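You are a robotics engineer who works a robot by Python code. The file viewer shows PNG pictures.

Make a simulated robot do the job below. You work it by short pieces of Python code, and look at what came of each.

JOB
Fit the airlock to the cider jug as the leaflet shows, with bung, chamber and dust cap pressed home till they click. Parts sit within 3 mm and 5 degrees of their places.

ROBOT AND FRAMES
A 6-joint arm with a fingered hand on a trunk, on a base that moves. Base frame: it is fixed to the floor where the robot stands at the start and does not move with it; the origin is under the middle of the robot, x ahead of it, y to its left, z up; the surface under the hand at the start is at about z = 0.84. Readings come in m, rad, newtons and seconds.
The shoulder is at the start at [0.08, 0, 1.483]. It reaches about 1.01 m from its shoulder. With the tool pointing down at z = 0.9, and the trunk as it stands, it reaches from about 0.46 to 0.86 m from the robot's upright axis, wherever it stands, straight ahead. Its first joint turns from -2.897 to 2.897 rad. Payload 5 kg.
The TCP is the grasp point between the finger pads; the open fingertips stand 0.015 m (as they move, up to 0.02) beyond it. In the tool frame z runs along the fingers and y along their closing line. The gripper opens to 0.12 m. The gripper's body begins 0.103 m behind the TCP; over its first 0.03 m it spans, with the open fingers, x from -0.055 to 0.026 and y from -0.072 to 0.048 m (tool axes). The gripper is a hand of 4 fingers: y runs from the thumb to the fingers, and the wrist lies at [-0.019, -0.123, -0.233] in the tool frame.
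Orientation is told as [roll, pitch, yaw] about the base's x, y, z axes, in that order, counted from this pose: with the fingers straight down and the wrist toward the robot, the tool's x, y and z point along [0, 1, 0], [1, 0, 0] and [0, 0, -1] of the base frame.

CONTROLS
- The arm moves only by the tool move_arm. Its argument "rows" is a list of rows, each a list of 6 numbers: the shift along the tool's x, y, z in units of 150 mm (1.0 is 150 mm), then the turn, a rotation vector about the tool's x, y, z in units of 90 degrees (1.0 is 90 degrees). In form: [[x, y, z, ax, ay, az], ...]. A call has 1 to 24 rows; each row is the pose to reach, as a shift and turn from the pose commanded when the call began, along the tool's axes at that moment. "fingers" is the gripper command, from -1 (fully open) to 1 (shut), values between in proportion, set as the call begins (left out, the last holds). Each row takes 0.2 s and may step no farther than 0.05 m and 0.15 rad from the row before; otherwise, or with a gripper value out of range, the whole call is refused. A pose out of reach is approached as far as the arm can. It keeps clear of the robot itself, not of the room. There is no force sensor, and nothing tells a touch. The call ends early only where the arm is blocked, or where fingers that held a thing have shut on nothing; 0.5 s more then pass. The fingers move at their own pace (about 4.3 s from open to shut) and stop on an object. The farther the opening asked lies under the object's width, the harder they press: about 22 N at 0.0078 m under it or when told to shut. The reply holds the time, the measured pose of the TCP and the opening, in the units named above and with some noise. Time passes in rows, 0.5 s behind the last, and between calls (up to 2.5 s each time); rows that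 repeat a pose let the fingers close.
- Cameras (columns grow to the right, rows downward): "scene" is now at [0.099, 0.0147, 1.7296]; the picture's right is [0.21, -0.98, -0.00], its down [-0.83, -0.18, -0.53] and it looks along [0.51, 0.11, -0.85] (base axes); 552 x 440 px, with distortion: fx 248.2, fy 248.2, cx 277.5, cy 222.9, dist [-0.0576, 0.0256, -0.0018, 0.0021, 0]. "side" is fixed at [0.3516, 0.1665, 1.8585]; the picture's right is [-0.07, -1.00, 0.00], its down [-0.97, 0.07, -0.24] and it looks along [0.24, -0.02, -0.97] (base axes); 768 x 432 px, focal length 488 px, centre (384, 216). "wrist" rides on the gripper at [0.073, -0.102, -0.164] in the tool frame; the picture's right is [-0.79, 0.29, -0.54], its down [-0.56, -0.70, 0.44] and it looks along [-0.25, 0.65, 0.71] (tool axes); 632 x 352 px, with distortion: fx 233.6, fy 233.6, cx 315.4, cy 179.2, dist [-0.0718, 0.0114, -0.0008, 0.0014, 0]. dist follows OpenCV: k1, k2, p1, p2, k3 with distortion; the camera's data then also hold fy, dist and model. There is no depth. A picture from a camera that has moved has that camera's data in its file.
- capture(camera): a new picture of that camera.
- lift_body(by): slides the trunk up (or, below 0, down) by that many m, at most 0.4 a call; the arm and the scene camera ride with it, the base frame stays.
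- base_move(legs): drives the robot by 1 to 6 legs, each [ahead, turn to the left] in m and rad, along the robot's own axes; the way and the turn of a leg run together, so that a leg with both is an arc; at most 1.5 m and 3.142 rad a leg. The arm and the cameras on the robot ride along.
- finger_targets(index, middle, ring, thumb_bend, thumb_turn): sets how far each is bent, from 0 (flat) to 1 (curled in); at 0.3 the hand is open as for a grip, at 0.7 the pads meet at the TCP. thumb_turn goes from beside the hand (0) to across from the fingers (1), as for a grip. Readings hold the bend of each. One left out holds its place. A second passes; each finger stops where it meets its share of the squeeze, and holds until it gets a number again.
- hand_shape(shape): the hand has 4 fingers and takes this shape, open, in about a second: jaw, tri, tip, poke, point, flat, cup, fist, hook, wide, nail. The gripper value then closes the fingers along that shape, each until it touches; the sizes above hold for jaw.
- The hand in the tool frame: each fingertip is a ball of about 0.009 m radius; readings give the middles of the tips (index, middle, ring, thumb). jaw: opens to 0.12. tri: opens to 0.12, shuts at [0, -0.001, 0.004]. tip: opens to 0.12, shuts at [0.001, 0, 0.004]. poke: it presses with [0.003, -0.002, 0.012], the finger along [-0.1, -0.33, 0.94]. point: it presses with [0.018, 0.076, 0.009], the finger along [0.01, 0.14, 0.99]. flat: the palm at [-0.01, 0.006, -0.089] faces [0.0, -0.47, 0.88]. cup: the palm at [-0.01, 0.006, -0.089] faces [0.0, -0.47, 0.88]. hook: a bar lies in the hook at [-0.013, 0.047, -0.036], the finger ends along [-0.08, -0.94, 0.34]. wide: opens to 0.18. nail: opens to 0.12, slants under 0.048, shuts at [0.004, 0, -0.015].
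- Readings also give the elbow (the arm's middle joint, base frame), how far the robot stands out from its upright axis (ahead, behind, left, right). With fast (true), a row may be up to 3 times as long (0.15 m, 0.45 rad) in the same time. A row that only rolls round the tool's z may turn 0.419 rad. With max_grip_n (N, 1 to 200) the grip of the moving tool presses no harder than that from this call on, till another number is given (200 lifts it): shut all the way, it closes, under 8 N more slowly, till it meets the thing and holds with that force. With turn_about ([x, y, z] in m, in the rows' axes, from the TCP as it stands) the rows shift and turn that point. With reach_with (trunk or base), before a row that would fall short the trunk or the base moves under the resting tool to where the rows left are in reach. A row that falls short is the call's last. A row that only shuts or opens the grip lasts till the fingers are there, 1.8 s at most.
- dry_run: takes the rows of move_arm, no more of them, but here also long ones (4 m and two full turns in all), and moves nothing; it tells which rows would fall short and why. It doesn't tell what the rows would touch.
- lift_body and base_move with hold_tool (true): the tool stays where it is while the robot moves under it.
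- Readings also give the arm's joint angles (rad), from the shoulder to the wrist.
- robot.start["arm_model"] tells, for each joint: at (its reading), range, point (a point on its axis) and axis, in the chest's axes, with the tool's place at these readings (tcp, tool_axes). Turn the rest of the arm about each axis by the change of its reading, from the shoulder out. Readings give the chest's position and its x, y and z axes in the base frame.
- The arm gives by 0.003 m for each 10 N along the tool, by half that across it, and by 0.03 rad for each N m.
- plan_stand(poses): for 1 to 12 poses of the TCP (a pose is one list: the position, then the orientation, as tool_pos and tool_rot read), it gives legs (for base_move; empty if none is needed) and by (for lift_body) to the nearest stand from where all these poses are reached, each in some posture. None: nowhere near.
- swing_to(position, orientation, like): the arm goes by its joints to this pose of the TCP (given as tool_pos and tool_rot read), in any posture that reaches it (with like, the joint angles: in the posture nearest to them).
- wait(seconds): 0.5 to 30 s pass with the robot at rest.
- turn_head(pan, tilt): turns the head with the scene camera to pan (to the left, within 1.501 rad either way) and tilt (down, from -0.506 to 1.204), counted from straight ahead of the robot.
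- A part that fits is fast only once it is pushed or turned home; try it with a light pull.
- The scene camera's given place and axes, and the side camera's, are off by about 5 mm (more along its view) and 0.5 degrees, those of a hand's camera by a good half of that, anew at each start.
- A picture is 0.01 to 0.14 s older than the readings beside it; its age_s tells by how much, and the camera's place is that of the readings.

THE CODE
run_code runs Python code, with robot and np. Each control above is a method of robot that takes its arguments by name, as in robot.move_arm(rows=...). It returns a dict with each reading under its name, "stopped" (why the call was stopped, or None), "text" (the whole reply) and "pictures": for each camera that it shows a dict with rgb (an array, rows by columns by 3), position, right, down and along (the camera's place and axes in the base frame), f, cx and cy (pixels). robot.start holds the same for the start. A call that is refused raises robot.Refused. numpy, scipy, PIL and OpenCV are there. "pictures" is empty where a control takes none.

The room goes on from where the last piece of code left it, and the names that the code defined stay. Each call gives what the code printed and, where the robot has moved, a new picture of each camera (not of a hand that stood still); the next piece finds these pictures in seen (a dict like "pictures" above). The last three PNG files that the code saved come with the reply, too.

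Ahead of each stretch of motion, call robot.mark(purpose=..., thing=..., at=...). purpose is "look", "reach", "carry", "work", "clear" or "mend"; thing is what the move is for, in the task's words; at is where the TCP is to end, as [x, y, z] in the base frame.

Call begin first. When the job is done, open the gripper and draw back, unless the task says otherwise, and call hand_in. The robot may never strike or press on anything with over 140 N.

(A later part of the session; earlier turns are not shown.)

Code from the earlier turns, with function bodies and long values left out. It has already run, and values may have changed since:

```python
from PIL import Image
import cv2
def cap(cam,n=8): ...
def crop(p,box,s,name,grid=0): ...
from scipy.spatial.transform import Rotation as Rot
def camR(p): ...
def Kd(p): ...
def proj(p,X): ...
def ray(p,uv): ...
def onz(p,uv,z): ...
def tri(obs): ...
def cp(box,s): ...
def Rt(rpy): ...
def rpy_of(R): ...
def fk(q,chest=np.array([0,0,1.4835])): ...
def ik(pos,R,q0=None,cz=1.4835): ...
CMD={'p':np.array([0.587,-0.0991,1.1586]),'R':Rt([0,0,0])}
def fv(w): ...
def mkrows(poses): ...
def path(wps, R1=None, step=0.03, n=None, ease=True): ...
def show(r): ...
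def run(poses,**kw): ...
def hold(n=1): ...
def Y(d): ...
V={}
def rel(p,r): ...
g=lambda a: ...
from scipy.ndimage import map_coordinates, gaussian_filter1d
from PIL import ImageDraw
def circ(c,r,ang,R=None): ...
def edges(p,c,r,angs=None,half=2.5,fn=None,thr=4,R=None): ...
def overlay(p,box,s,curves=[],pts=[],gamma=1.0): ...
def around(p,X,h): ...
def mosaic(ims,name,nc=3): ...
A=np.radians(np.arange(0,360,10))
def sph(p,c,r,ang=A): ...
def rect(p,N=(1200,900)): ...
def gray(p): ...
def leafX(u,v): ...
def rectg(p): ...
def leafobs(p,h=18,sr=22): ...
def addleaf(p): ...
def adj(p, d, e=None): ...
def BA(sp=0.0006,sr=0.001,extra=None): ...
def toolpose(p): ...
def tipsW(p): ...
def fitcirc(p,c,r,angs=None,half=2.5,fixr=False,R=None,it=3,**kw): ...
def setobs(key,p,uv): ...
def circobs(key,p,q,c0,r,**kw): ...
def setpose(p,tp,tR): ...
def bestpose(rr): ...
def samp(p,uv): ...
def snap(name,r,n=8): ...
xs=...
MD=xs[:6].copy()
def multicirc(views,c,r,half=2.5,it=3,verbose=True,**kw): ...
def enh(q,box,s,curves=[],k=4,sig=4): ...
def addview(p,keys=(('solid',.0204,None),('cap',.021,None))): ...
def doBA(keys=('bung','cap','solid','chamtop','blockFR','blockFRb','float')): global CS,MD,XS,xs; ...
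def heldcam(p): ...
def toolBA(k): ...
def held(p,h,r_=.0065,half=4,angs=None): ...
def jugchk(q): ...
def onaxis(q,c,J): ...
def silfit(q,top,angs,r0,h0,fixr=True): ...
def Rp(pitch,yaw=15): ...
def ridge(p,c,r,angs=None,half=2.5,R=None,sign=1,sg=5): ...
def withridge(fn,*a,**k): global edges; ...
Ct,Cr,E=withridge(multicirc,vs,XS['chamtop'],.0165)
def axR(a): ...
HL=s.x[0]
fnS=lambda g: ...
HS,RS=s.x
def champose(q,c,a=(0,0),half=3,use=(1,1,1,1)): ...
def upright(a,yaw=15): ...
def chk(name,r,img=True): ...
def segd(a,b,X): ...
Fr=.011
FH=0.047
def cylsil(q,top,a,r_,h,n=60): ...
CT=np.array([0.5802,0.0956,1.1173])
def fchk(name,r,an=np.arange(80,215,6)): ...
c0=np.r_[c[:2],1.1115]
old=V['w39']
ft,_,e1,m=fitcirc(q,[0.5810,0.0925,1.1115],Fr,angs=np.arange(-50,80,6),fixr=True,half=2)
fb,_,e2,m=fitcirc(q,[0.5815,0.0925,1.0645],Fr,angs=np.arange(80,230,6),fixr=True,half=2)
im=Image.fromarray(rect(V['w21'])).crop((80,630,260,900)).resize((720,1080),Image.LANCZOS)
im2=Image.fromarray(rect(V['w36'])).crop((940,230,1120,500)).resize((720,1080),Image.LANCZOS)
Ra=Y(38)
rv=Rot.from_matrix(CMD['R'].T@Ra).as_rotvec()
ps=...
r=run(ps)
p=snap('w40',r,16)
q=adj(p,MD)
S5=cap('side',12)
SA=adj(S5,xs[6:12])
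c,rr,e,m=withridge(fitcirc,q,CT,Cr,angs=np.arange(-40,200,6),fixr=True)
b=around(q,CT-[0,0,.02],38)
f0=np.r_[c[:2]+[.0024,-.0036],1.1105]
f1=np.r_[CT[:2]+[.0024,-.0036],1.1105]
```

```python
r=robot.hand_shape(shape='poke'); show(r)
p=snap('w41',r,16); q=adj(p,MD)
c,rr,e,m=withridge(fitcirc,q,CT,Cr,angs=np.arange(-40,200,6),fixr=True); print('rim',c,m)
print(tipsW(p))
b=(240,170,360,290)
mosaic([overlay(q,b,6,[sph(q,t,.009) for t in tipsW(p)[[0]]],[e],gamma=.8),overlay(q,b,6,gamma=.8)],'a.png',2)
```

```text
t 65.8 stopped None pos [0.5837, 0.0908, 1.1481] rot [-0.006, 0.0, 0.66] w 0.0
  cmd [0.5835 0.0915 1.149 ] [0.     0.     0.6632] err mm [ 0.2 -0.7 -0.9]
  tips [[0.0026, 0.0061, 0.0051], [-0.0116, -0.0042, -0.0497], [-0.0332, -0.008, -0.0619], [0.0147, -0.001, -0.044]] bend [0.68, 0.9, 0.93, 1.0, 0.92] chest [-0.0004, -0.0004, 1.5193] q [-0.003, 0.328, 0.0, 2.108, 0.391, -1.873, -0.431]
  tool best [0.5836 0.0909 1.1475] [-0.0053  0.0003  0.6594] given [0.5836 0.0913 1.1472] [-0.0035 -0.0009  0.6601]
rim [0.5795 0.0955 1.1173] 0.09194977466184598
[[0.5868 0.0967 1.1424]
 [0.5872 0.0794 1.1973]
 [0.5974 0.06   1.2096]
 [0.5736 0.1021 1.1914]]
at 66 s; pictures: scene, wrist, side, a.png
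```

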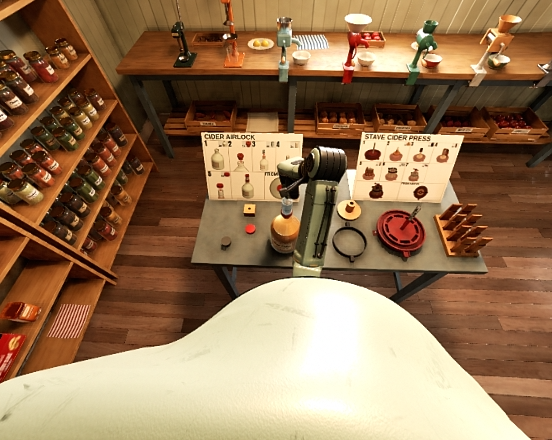

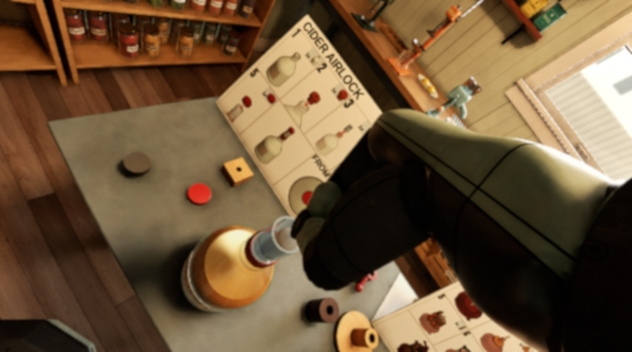

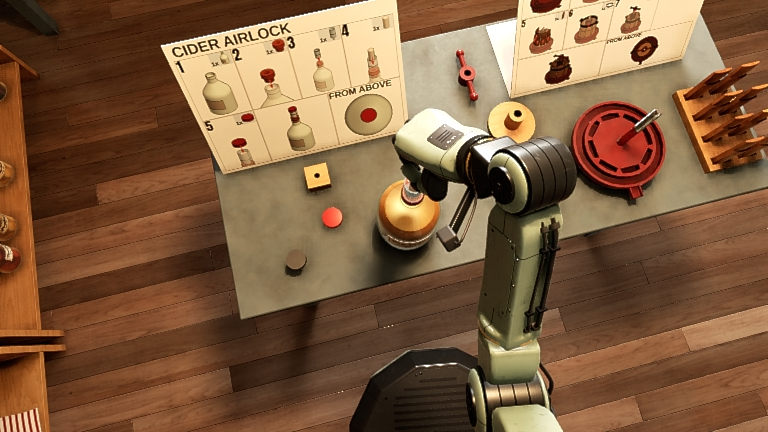

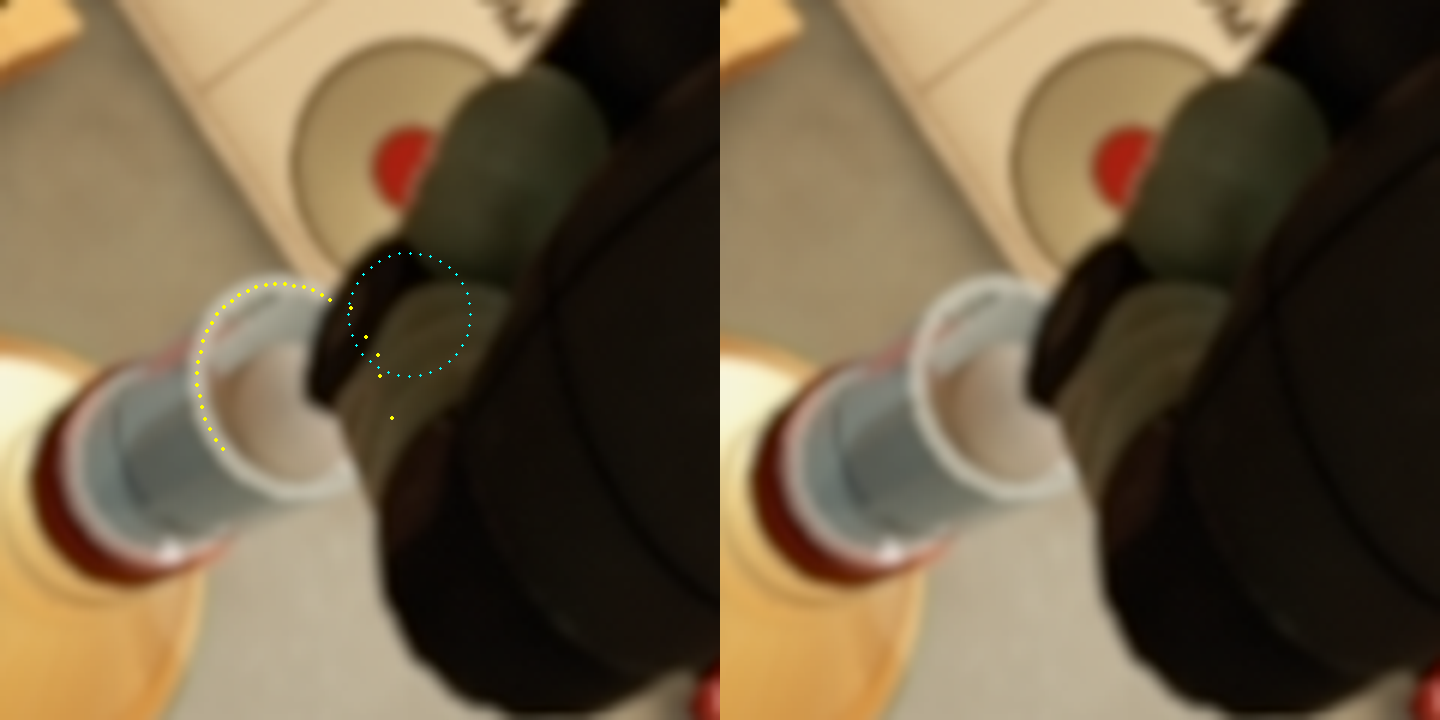

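```python
ball=np.array([0.0026,0.0061,0.0051])
def flo(name,r,guess=(.0024,-.0036),yaw=38):
    p=snap(name,r,20); q=adj(p,MD); d=yaw-15
    # reference: the chamber's foot ring, seen against the bung
    cb,_,e0,m0=fitcirc(q,CT-[0,0,HS+.002],.0178,angs=np.arange(85,235,5)+d,fixr=True,half=3)
    fb,_,e2,m=fitcirc(q,np.r_[cb[:2]+guess,1.0635],.0113,angs=np.arange(80,200,6)+d,fixr=True,half=2,fn=lambda g:g.sum(-1),thr=.3)
    print('chamber foot',cb,round(m0,2),'float foot offset mm',np.round((fb-cb)[:2]*1000,1),round(m,2),'ball offset mm',np.round(((p['tp']+p['tR']@ball)-cb)[:2]*1000,1))
    b=around(q,CT-[0,0,.035],30)
    return [overlay(q,b,10,[circ(np.r_[cb[:2],1.0635],.0113,A)],[e0,e2],gamma=.8),enh(q,b,10,k=4,sig=3)]
ims=flo('w41',r)
r=run(path([(0.578,0.0874,1.137),(0.578,0.0874,1.1228)],n=5))
ims+=flo('w42',r); mosaic(ims,'a.png',2)
```

```text
tool best [0.5836 0.0909 1.1475] [-0.0053  0.0003  0.6594] given [0.5836 0.0913 1.1472] [-0.0035 -0.0009  0.6601]
chamber foot [0.5796 0.0954 1.0627] 0.1 float foot offset mm [ 2.4 -3.7] 0.11 ball offset mm [7.2 1.3]
t 67.3 stopped None pos [0.5775, 0.0878, 1.1241] rot [-0.004, -0.002, 0.658] w 0.0
  cmd [0.578  0.0874 1.1228] [0.     0.     0.6632] err mm [-0.5  0.4  1.3]
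  tips [[0.0041, -0.0004, 0.003], [-0.0121, -0.004, -0.0555], [-0.0332, -0.0083, -0.0646], [0.0075, -0.0052, -0.0484]] bend [0.71, 0.93, 0.95, 1.0, 1.0] chest [-0.0004, 0.0005, 1.5202] q [0.007, 0.274, 0.0, 2.1, 0.391, -1.817, -0.461]
  tool best [0.5774 0.0875 1.1238] [-0.004  -0.0015  0.6582] given [0.5779 0.0886 1.1236] [-0.0022 -0.0009  0.6594]
chamber foot [0.5803 0.0957 1.0627] 0.11 float foot offset mm [ 2.3 -3.9] 0.12 ball offset mm [ 0.4 -2.4]
at 67 s; pictures: scene, wrist, side, a.png
```

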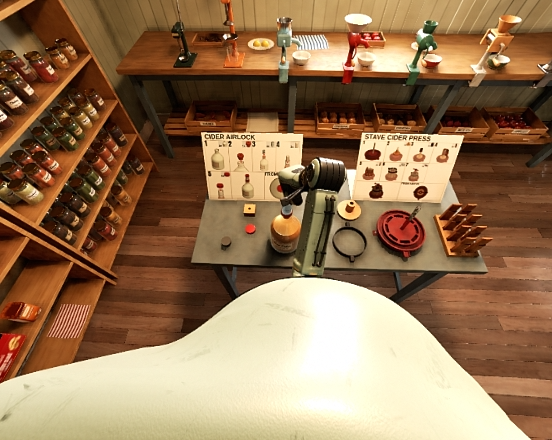

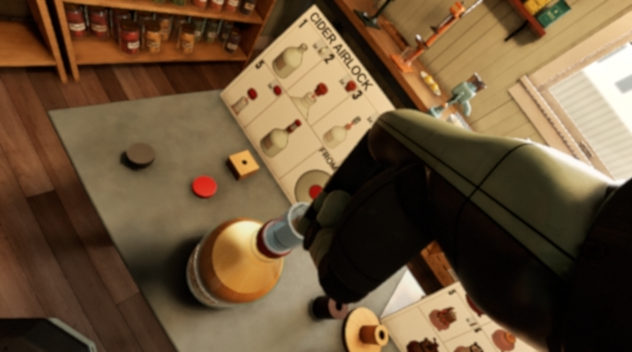

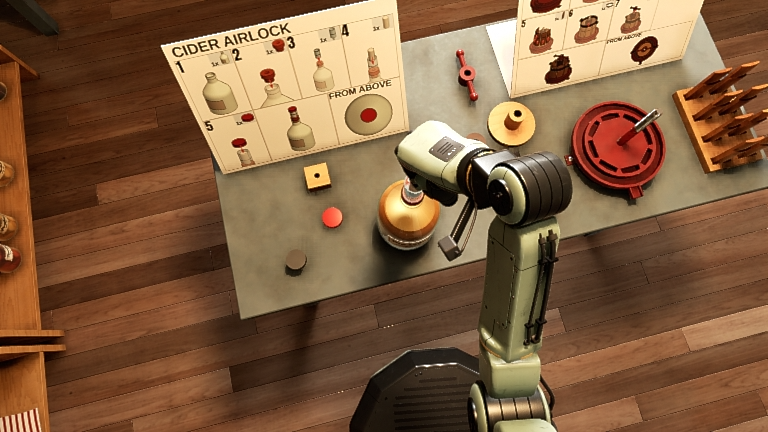

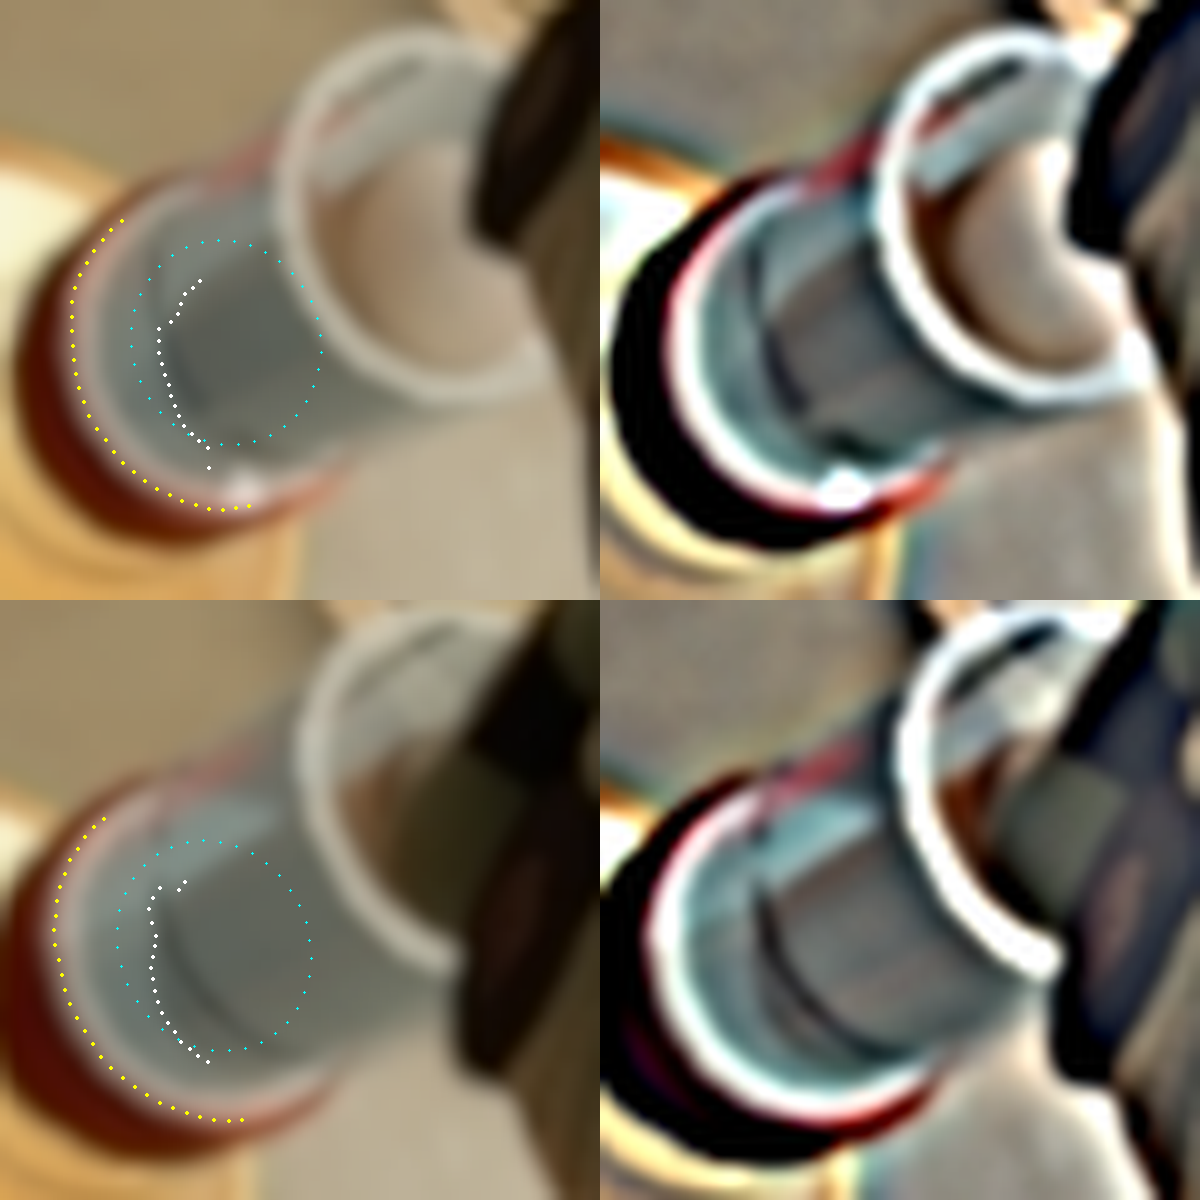

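```python
ball=np.array([0.004,0.0003,0.0033])
r=run([(np.array(a),Ra) for a in [(0.5815,0.0883,1.1232),(0.5846,0.0892,1.123),(0.5848,0.0893,1.1215),(0.5848,0.0893,1.1200)]])
ims=ims[2:]+flo('w43',r); mosaic(ims,'a.png',2)
```

```text
t 68.4 stopped None pos [0.5826, 0.0895, 1.1247] rot [-0.005, -0.005, 0.659] w 0.0
  cmd [0.5848 0.0893 1.12  ] [0.     0.     0.6632] err mm [-2.2  0.2  4.7]
  tips [[0.0041, -0.0004, 0.003], [-0.0121, -0.004, -0.0555], [-0.0332, -0.0083, -0.0646], [0.0082, -0.0041, -0.0491]] bend [0.71, 0.93, 0.95, 1.0, 1.0] chest [-0.0031, -0.0001, 1.5215] q [0.002, 0.288, 0.0, 2.077, 0.391, -1.805, -0.461]
  tool best [0.5837 0.0898 1.1249] [-0.0038 -0.0048  0.6596] given [0.5854 0.0908 1.1237] [-0.0048 -0.0046  0.6617]
chamber foot [0.5799 0.0961 1.0627] 0.0 float foot offset mm [ 3.3 -3.8] 0.17 ball offset mm [ 1.6 -2.9]
at 68 s; pictures: scene, wrist, side, a.png
```

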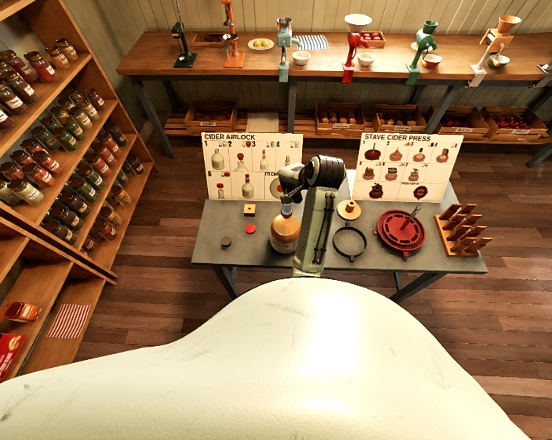

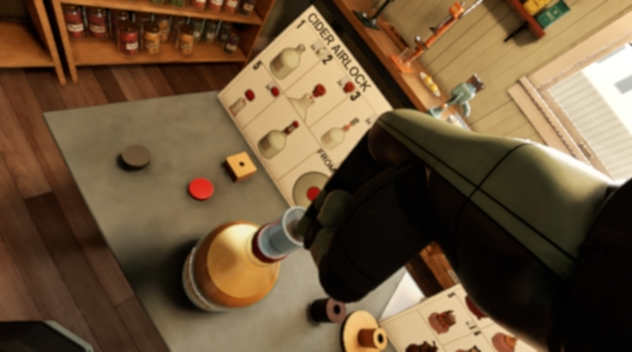

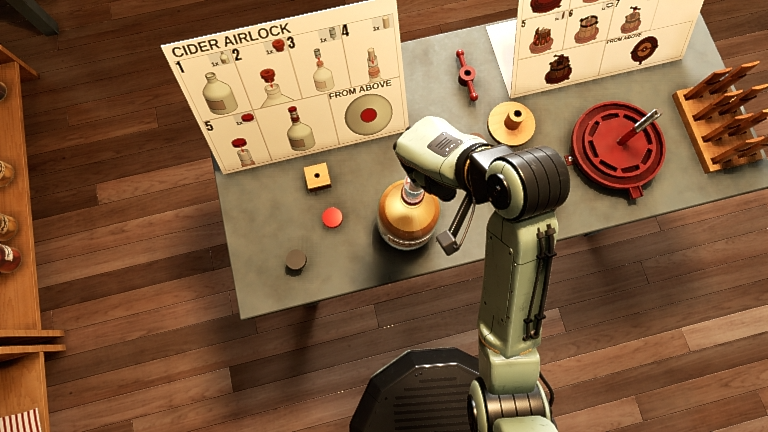

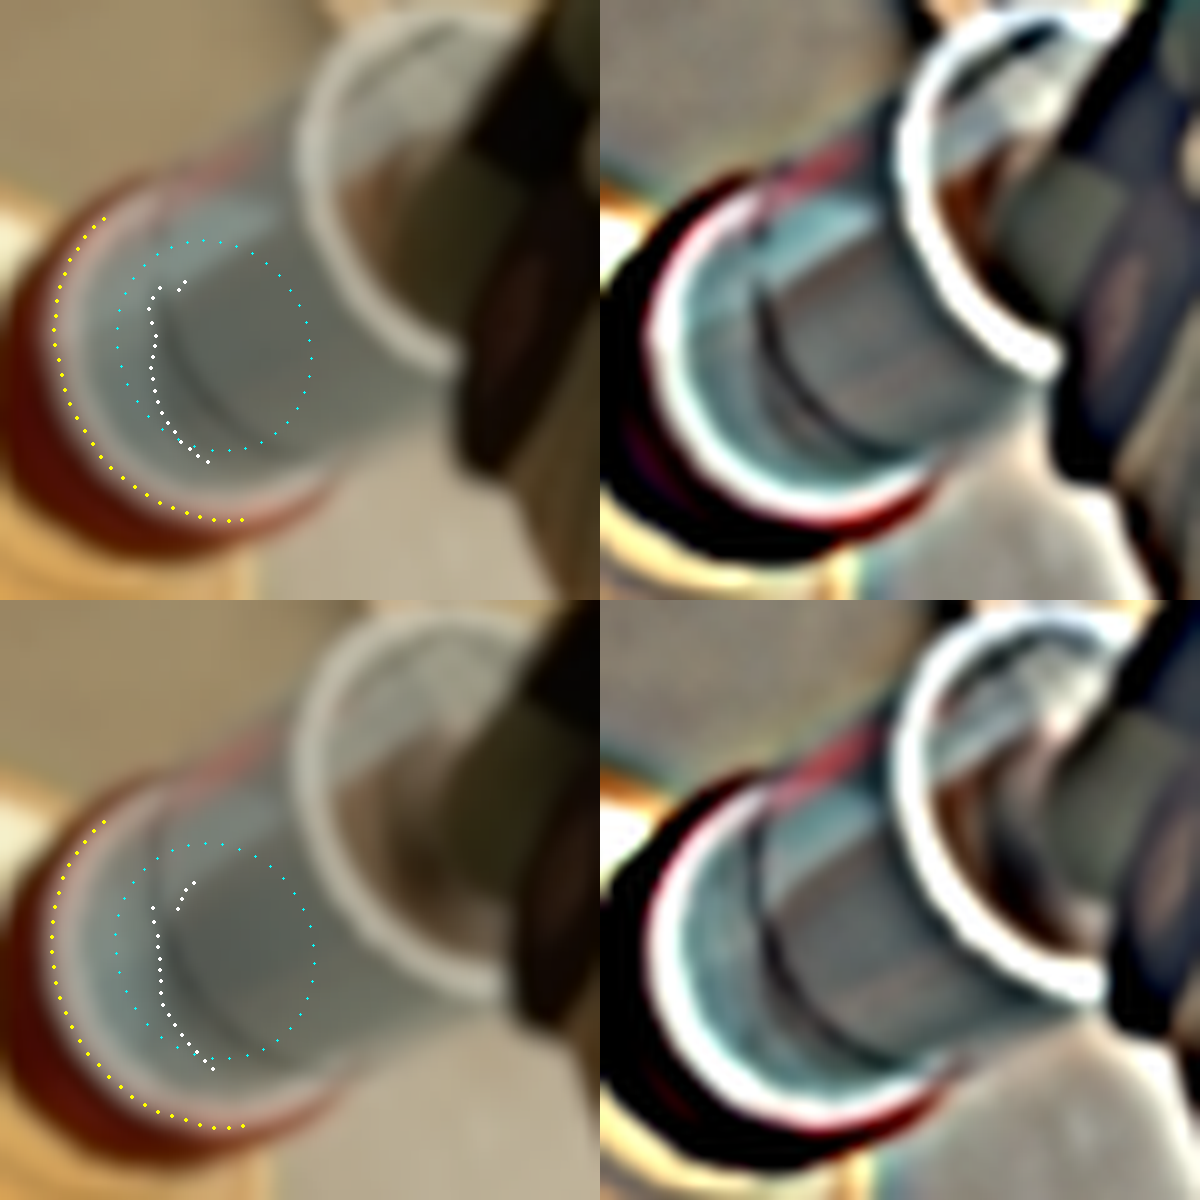

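```python
r=run([(np.array(a),Ra) for a in [(0.5842,0.090,1.1225),(0.5838,0.0915,1.1228),(0.5835,0.093,1.123)]])
ims=ims[2:]+flo('w44',r,guess=(.0026,-.0025)); mosaic(ims,'a.png',2)
```

```text
t 69.4 stopped None pos [0.5823, 0.0917, 1.1262] rot [-0.005, -0.004, 0.659] w 0.0
  cmd [0.5835 0.093  1.123 ] [0.     0.     0.6632] err mm [-1.2 -1.3  3.2]
  tips [[0.0031, 0.0023, 0.004], [-0.0121, -0.004, -0.0555], [-0.0332, -0.0083, -0.0646], [0.0082, -0.0041, -0.0491]] bend [0.7, 0.93, 0.95, 1.0, 1.0] chest [-0.0016, -0.0004, 1.5205] q [-0.005, 0.288, 0.0, 2.082, 0.386, -1.808, -0.456]
  tool best [0.5831 0.0922 1.1257] [-0.0047 -0.0039  0.6597] given [0.5829 0.0921 1.1239] [-0.0025 -0.0031  0.6601]
chamber foot [0.5796 0.0957 1.0627] 0.09 float foot offset mm [ 4.2 -3. ] 0.1 ball offset mm [ 1.3 -0.2]
at 69 s; pictures: scene, wrist, side, a.png
```

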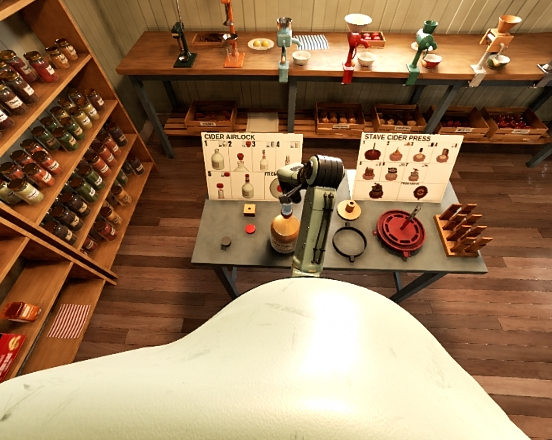

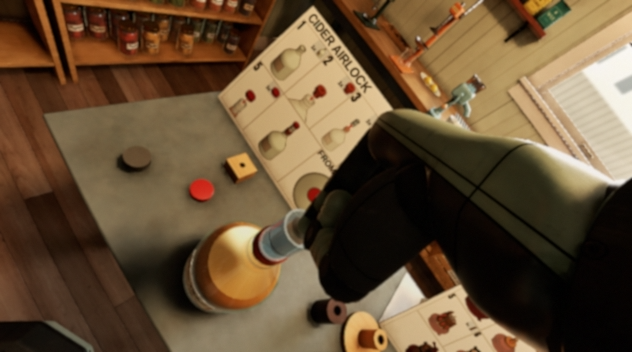

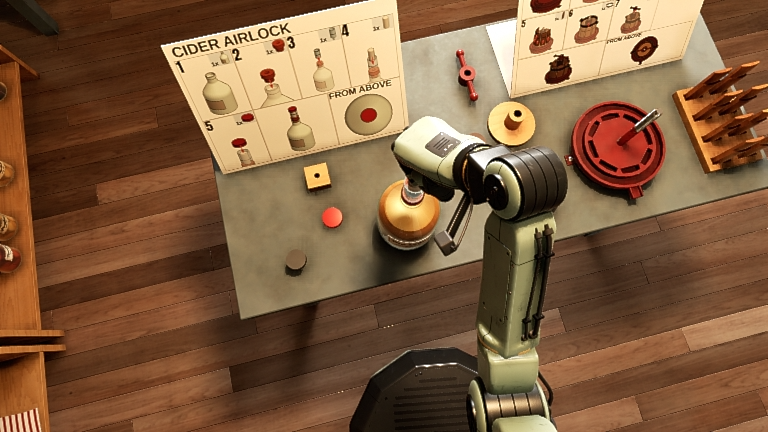

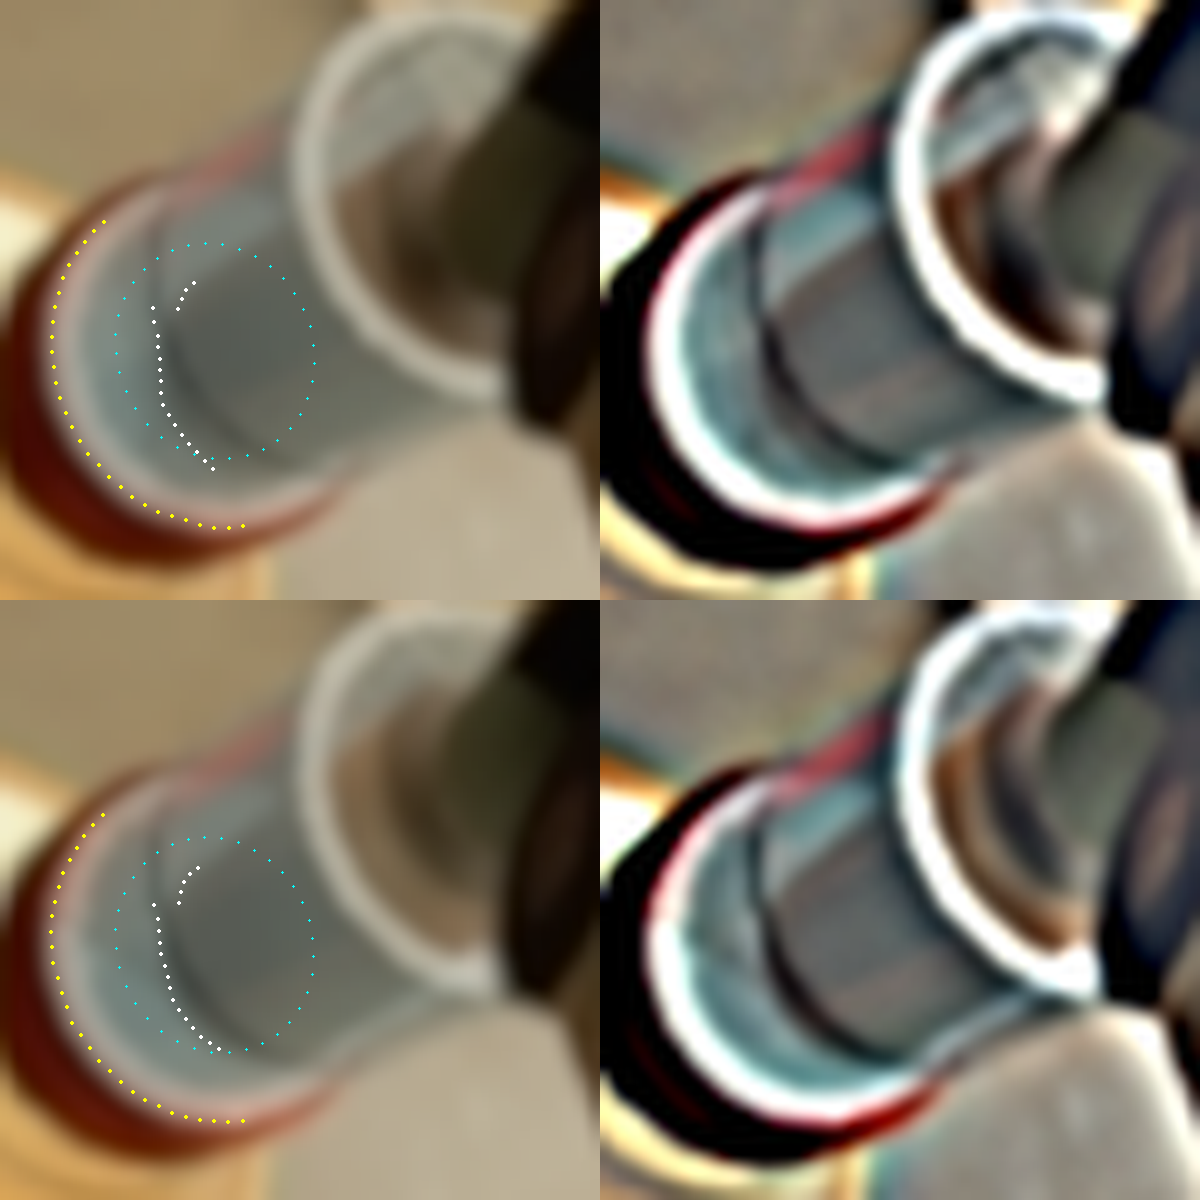

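```python
FZ=1.0645
def fmodel(cb,x):
    a=(x[2:4]-x[:2])/FH; R=axR(a); base=np.r_[cb[:2]+x[:2],FZ+Fr*np.sin(np.linalg.norm(a))]
    return base+FH*R[:,2],base,a,R
def fdraw(k,x,yaw=38):
    q=adj(V[k],MD); d=yaw-15
    cb=fitcirc(q,CT-[0,0,HS+.002],.0178,angs=np.arange(85,235,5)+d,fixr=True,half=3)[0]
    top,base,a,R=fmodel(cb,np.array(x)/1000); b=around(q,CT-[0,0,.03],32)
    im=enh(q,b,10,k=4,sig=3); dr=ImageDraw.Draw(im)
    for u in (np.r_[cylsil(q,top,a,Fr,FH,50)[0],proj(q,circ(top,Fr,A,R))]-b[:2])*10: dr.ellipse([u[0]-1,u[1]-1,u[0]+1,u[1]+1],fill='yellow')
    return im
mosaic([fdraw('w41',(1.9,-3.6,1.9,-3.6)),fdraw('w43',(2.2,-3.6,3.3,-3)),fdraw('w44',(2.2,-3.6,4,1.5)),fdraw('w44',(2.6,-3.2,2.5,1.5))],'a.png',2)
```

```text
at 69 s; pictures: a.png
```

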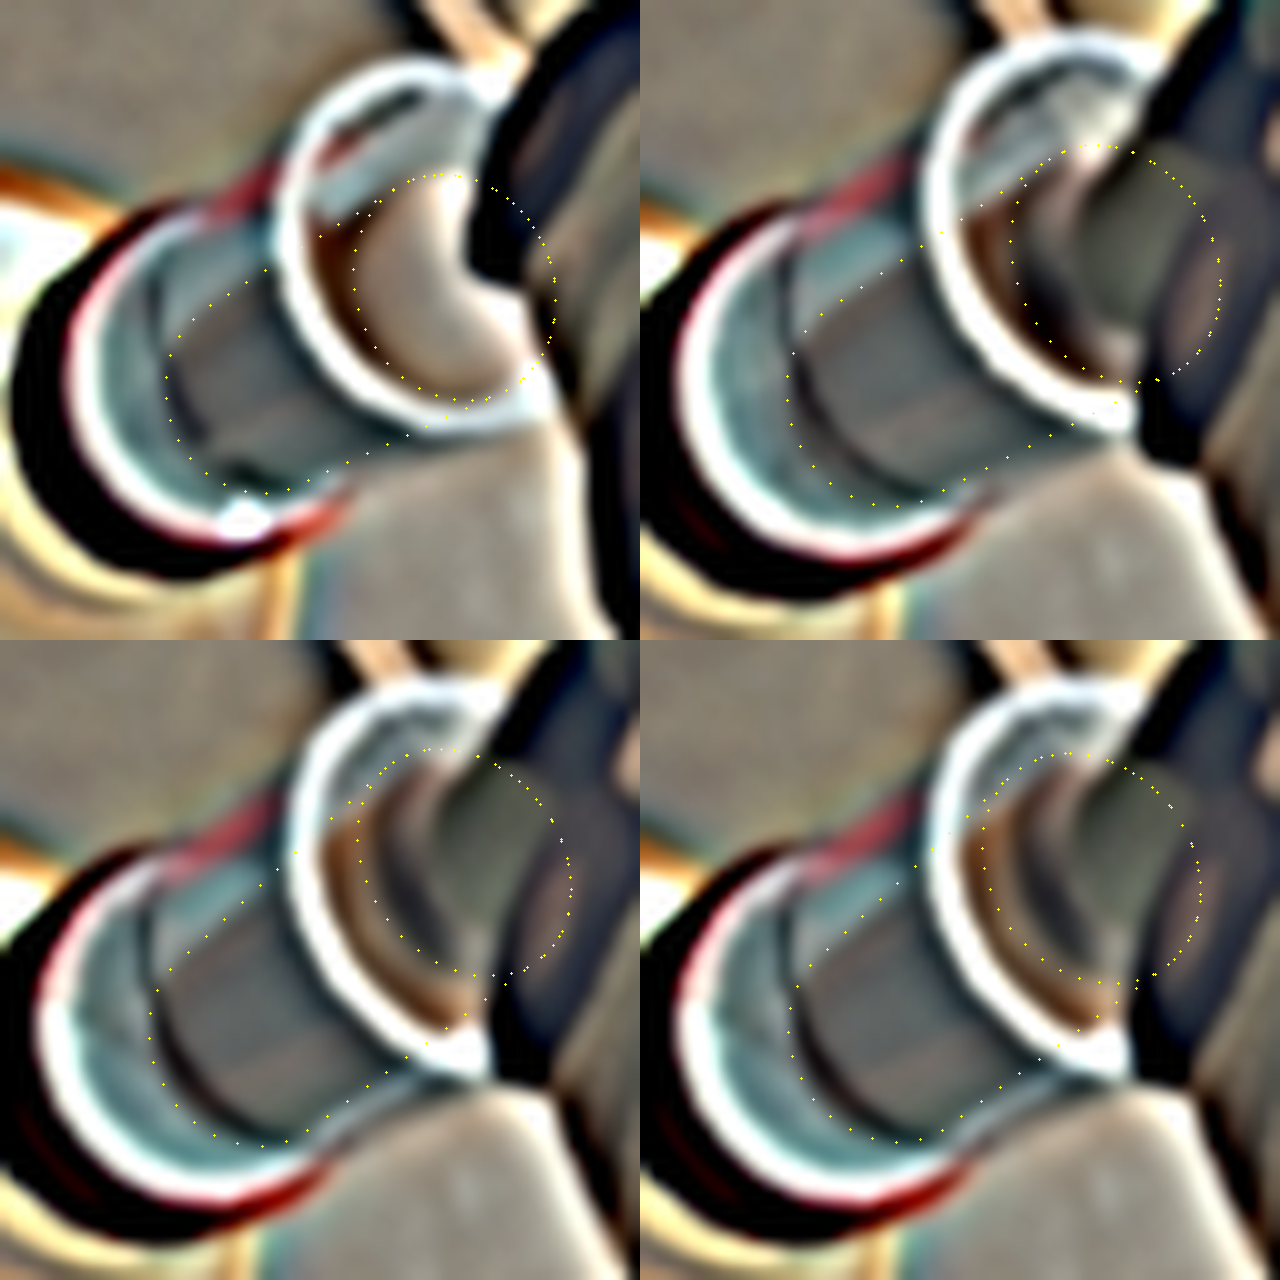

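```python
ball=np.array([0.0033,0.0018,0.004])
b0=CMD['p']+CMD['R']@ball
ps=[]
for u,v in [(0,.7),(.15,1),(.35,1),(.6,1),(.83,1),(1,1)]:
    Ru=Y(38-23*u); ps.append((b0+v*np.array([-.0015,-.0008,0.0002])-Ru@ball,Ru))
r=run(ps)
ims=flo('w45',r,guess=(.001,-.0015),yaw=15)
mosaic(ims+[fdraw('w45',(0,0,3,0),15),fdraw('w45',(2.6,-3.2,3,0),15)],'a.png',2)
```

```text
t 71.2 stopped None pos [0.5801, 0.0927, 1.126] rot [0.001, -0.006, 0.261] w 0.0
  cmd [0.5805 0.0923 1.1232] [0.     0.     0.2618] err mm [-0.4  0.4  2.8]
  tips [[0.0033, 0.0044, 0.0052], [-0.0121, -0.004, -0.0555], [-0.0332, -0.0083, -0.0646], [0.0082, -0.0041, -0.0491]] bend [0.7, 0.93, 0.95, 1.0, 1.0] chest [-0.0015, -0.0004, 1.5206] q [-0.106, 0.229, 0.0, 2.173, 0.098, -1.754, -0.105]
  tool best [0.5804 0.0927 1.126 ] [ 0.0016 -0.0068  0.2615] given [0.5814 0.0939 1.1252] [ 0.0036 -0.0072  0.2624]
chamber foot [0.5802 0.0961 1.0627] 0.13 float foot offset mm [ 3.5 -3.3] 0.09 ball offset mm [1.1 0.3]
at 71 s; pictures: scene, wrist, side, a.png
```

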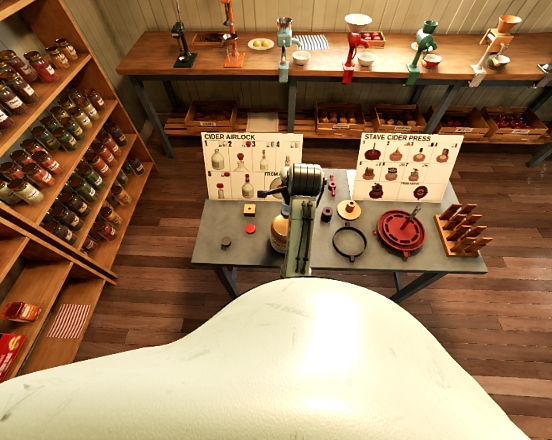

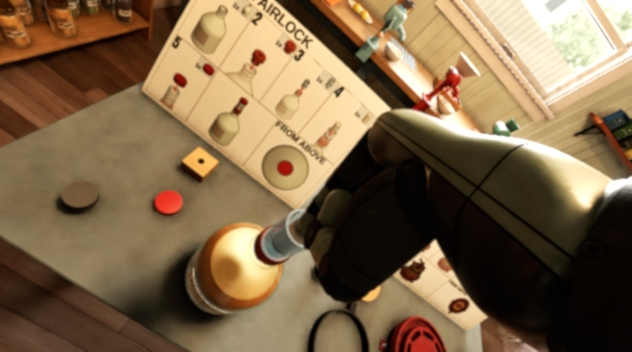

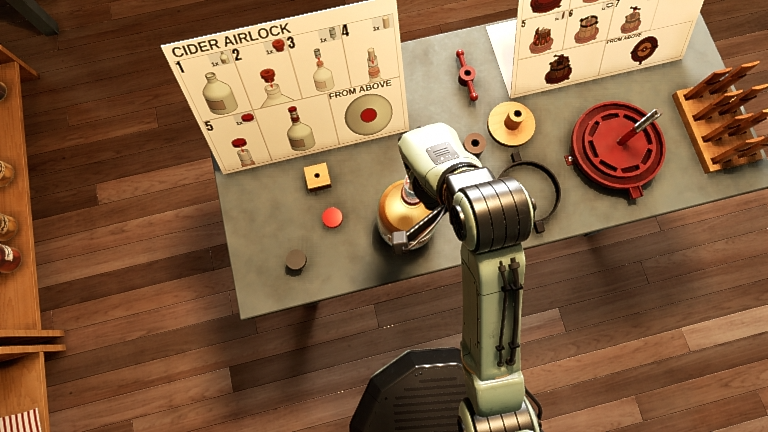

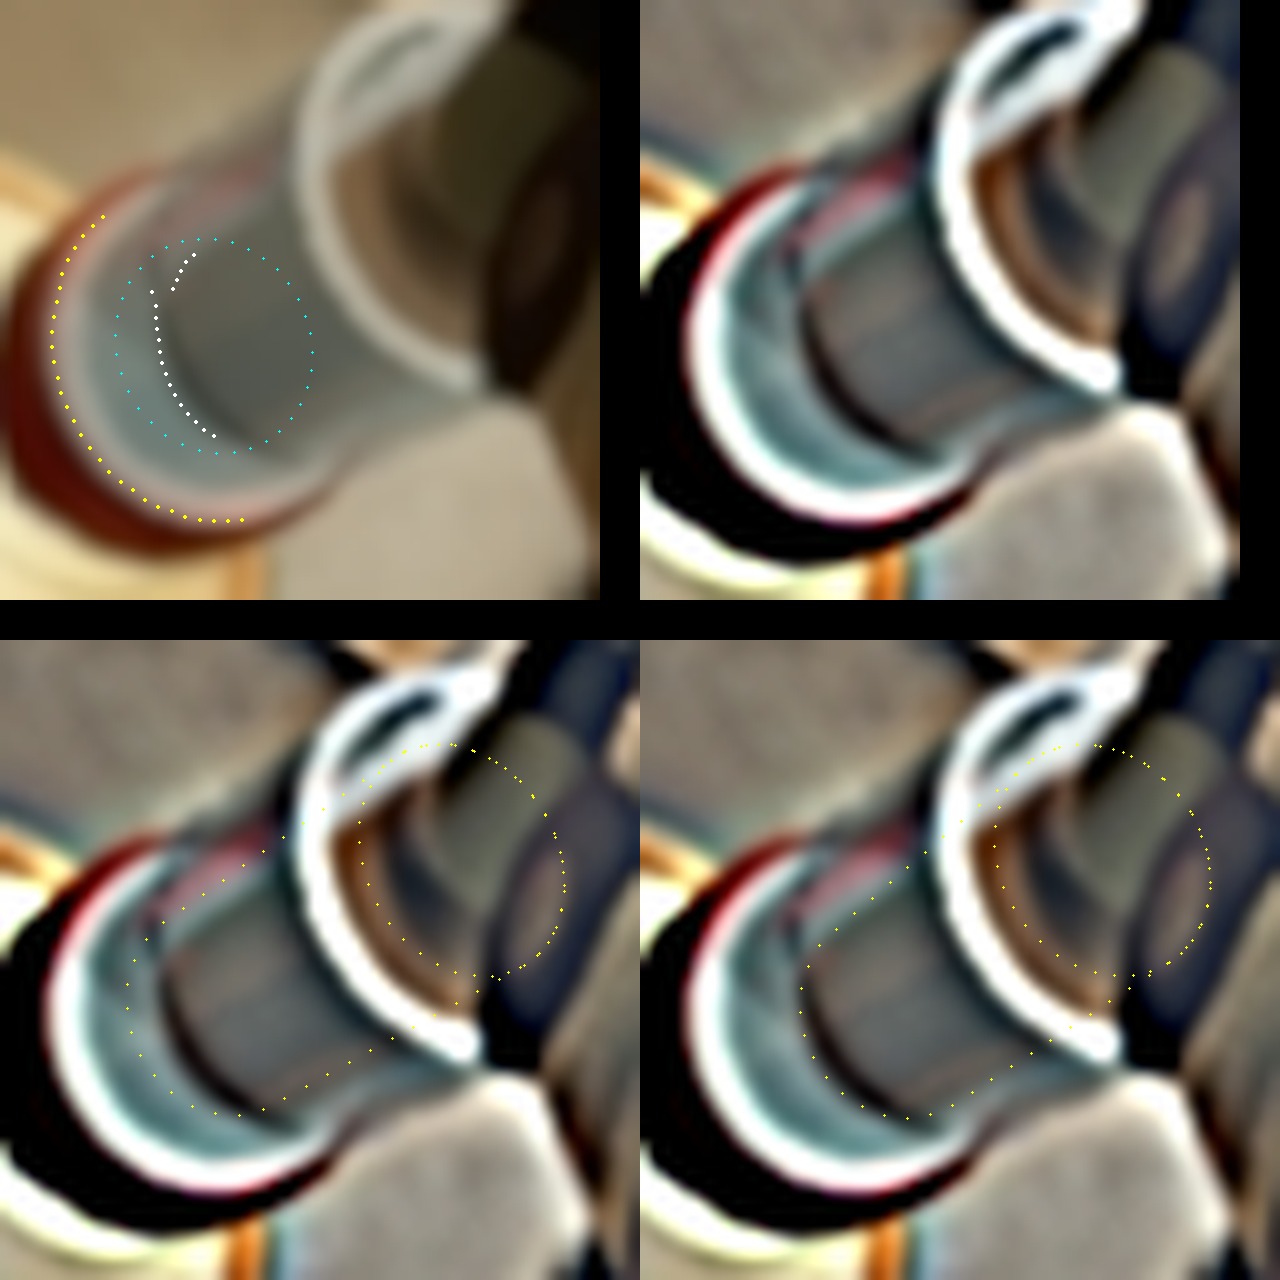

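```python
r=run([(CMD['p']+[0,0,-.0008],CMD['R']),(CMD['p']+[0,0,-.0016],CMD['R'])],max_grip_n=200)
ims=flo('w46',r,guess=(.002,-.003),yaw=15)
mosaic(ims+[fdraw('w46',(2.6,-3.2,-.5,-2.9),15),fdraw('w46',(2.6,-3.2,3.7,-1.8),15)],'a.png',2)
```

```text
t 72.0 stopped None pos [0.5823, 0.093, 1.1229] rot [0.001, -0.004, 0.263] w 0.0
  cmd [0.5805 0.0923 1.1216] [0.     0.     0.2618] err mm [1.8 0.7 1.3]
  tips [[0.004, -0.0003, 0.0036], [-0.0121, -0.004, -0.0555], [-0.0332, -0.0083, -0.0646], [0.0082, -0.0041, -0.0491]] bend [0.71, 0.93, 0.95, 1.0, 1.0] chest [-0.0007, 0.0006, 1.5203] q [-0.108, 0.227, 0.0, 2.166, 0.094, -1.749, -0.105]
  tool best [0.5817 0.0929 1.1227] [ 0.0007 -0.0036  0.2619] given [0.5828 0.0939 1.122 ] [ 0.0018 -0.005   0.2627]
chamber foot [0.5804 0.0959 1.0627] 0.16 float foot offset mm [ 4.2 -0.5] 0.41 ball offset mm [2.2 0.7]
at 72 s; pictures: scene, wrist, side, a.png
```

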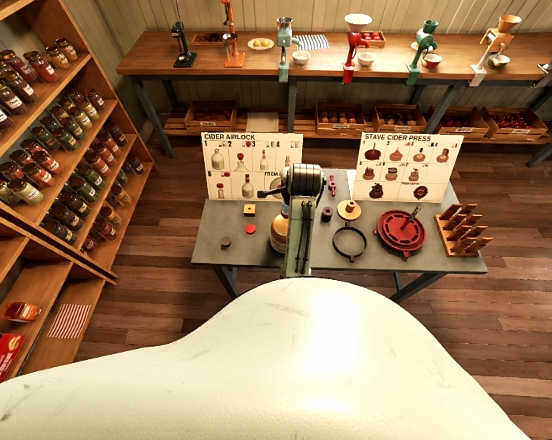

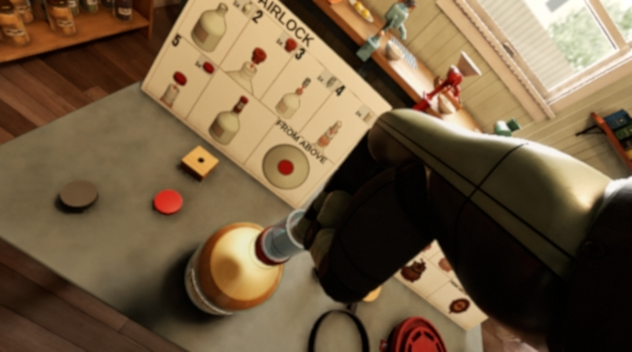

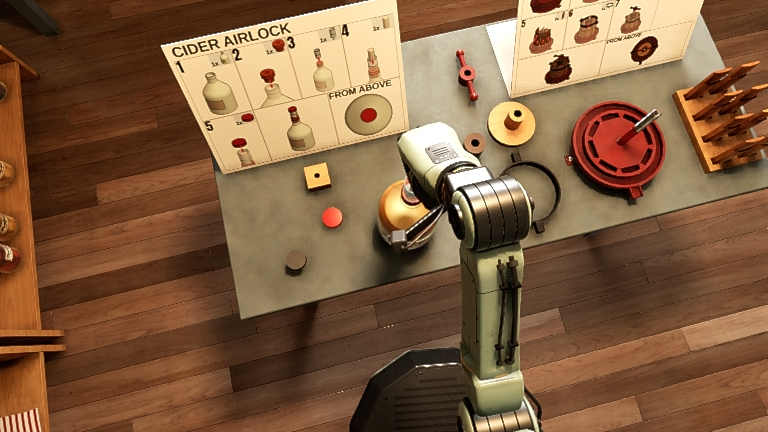

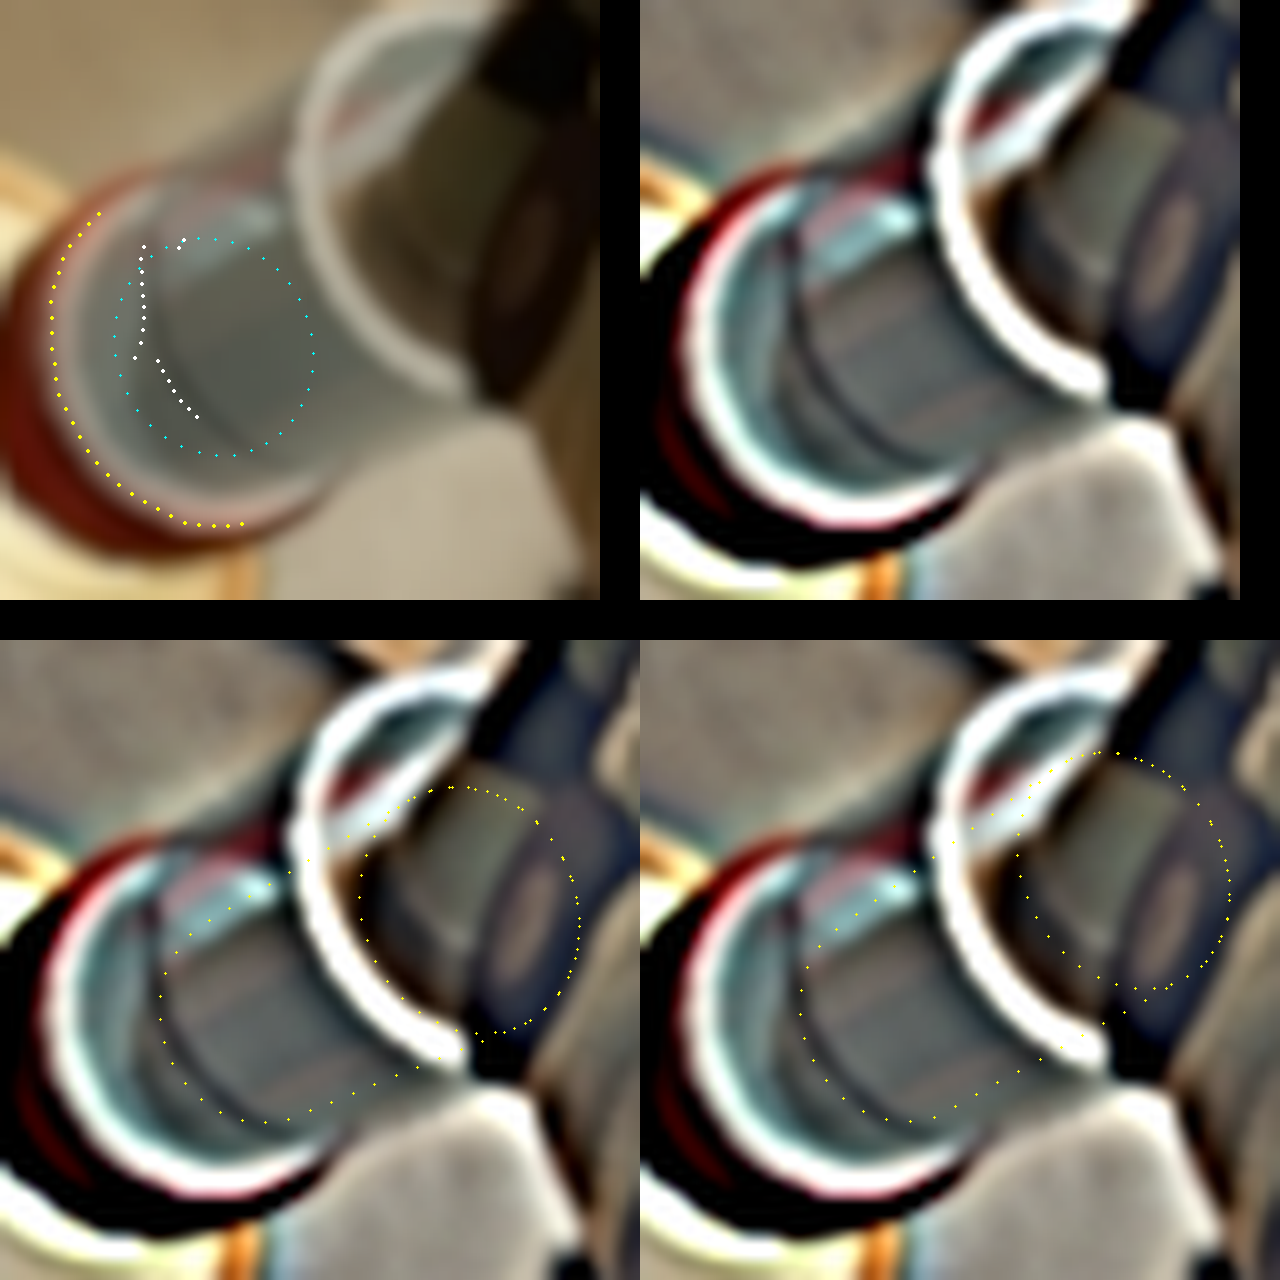

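```python
from scipy.optimize import minimize
from scipy.spatial import cKDTree
def ffit(k,x0,yaw,upright_=False,fingers=True):
    p=V[k]; q=adj(p,MD); d=yaw-15
    cb=fitcirc(q,CT-[0,0,HS+.002],.0178,angs=np.arange(85,235,5)+d,fixr=True,half=3)[0]
    ct=np.r_[cb[:2],CT[2]]; an=np.radians(np.arange(0,360,1.))
    ex=cKDTree(np.r_[proj(q,circ(ct-[0,0,HL],.0177,np.radians(np.arange(60,250,1.)+d)))]); rim=cKDTree(proj(q,circ(ct,Cr,an)))
    hull=cylsil(q,ct,(0,0),.0160,.052)[2].astype(np.float32)
    G=cv2.GaussianBlur(np.log(q['f32'][...,1:].mean(2)+5),(0,0),.5); gy,gx=np.gradient(G)
    bp=proj(q,tipsW(p)[0])[0]
    def pts(x):
        if upright_: x=np.r_[x[:2],x[:2]]
        top,base,a,R=fmodel(cb,np.array(x)/1000); return cylsil(q,top,a,Fr,FH,120)[:2]
    P0,_=pts(np.array(x0,float))
    ok=(ex.query(P0)[0]>1.6)&(rim.query(P0)[0]>3.2)&np.array([cv2.pointPolygonTest(hull,tuple(map(float,u)),True)>0.8 for u in P0])
    if fingers: ok&=(np.linalg.norm(P0-bp,axis=1)>12)&(P0[:,0]<min(301,bp[0]-3))
    def f(x):
        P_,N=pts(x); P_=P_[ok];N=N[ok]; cc=[P_[:,1]-.5,P_[:,0]-.5]
        g=map_coordinates(gx,cc,order=1)*N[:,0]+map_coordinates(gy,cc,order=1)*N[:,1]
        return -np.sum(np.sign(g)*np.sqrt(np.abs(g)))
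    x0=np.array(x0,float); s=minimize(f,x0,method='Nelder-Mead',options={'initial_simplex':np.r_[[x0],x0+np.eye(len(x0))*.7]})
    print(k,np.round(s.x,1),round(s.fun/ok.sum(),3),ok.sum())
    b=around(q,CT-[0,0,.03],32); im=enh(q,b,10,k=4,sig=3); dr=ImageDraw.Draw(im)
    for u,o in zip((pts(s.x)[0]-b[:2])*10,ok): dr.ellipse([u[0]-1,u[1]-1,u[0]+1,u[1]+1],fill='yellow' if o else 'blue')
    return im
mosaic([ffit('w43',(2.4,-3.6,3.3,-3),38),ffit('w45',(2.6,-3.2,3.7,-1.8),15),ffit('w46',(0,-3.2,-.9,-3.6),15),ffit('w39',(1.9,-3.6,1.9,-3.6),15)],'a.png',2)
```

```text
w43 [ 3.1 -3.7 -0.2 -4. ] -0.348 57
w45 [-0.7 -2.5  4.9 -2.9] -0.346 34
w46 [-3.4 -3.  -0.2 -5.7] -0.355 50
w39 [ 1.5 -3.2 -9.7  0. ] -0.3 45
at 72 s; pictures: a.png
```

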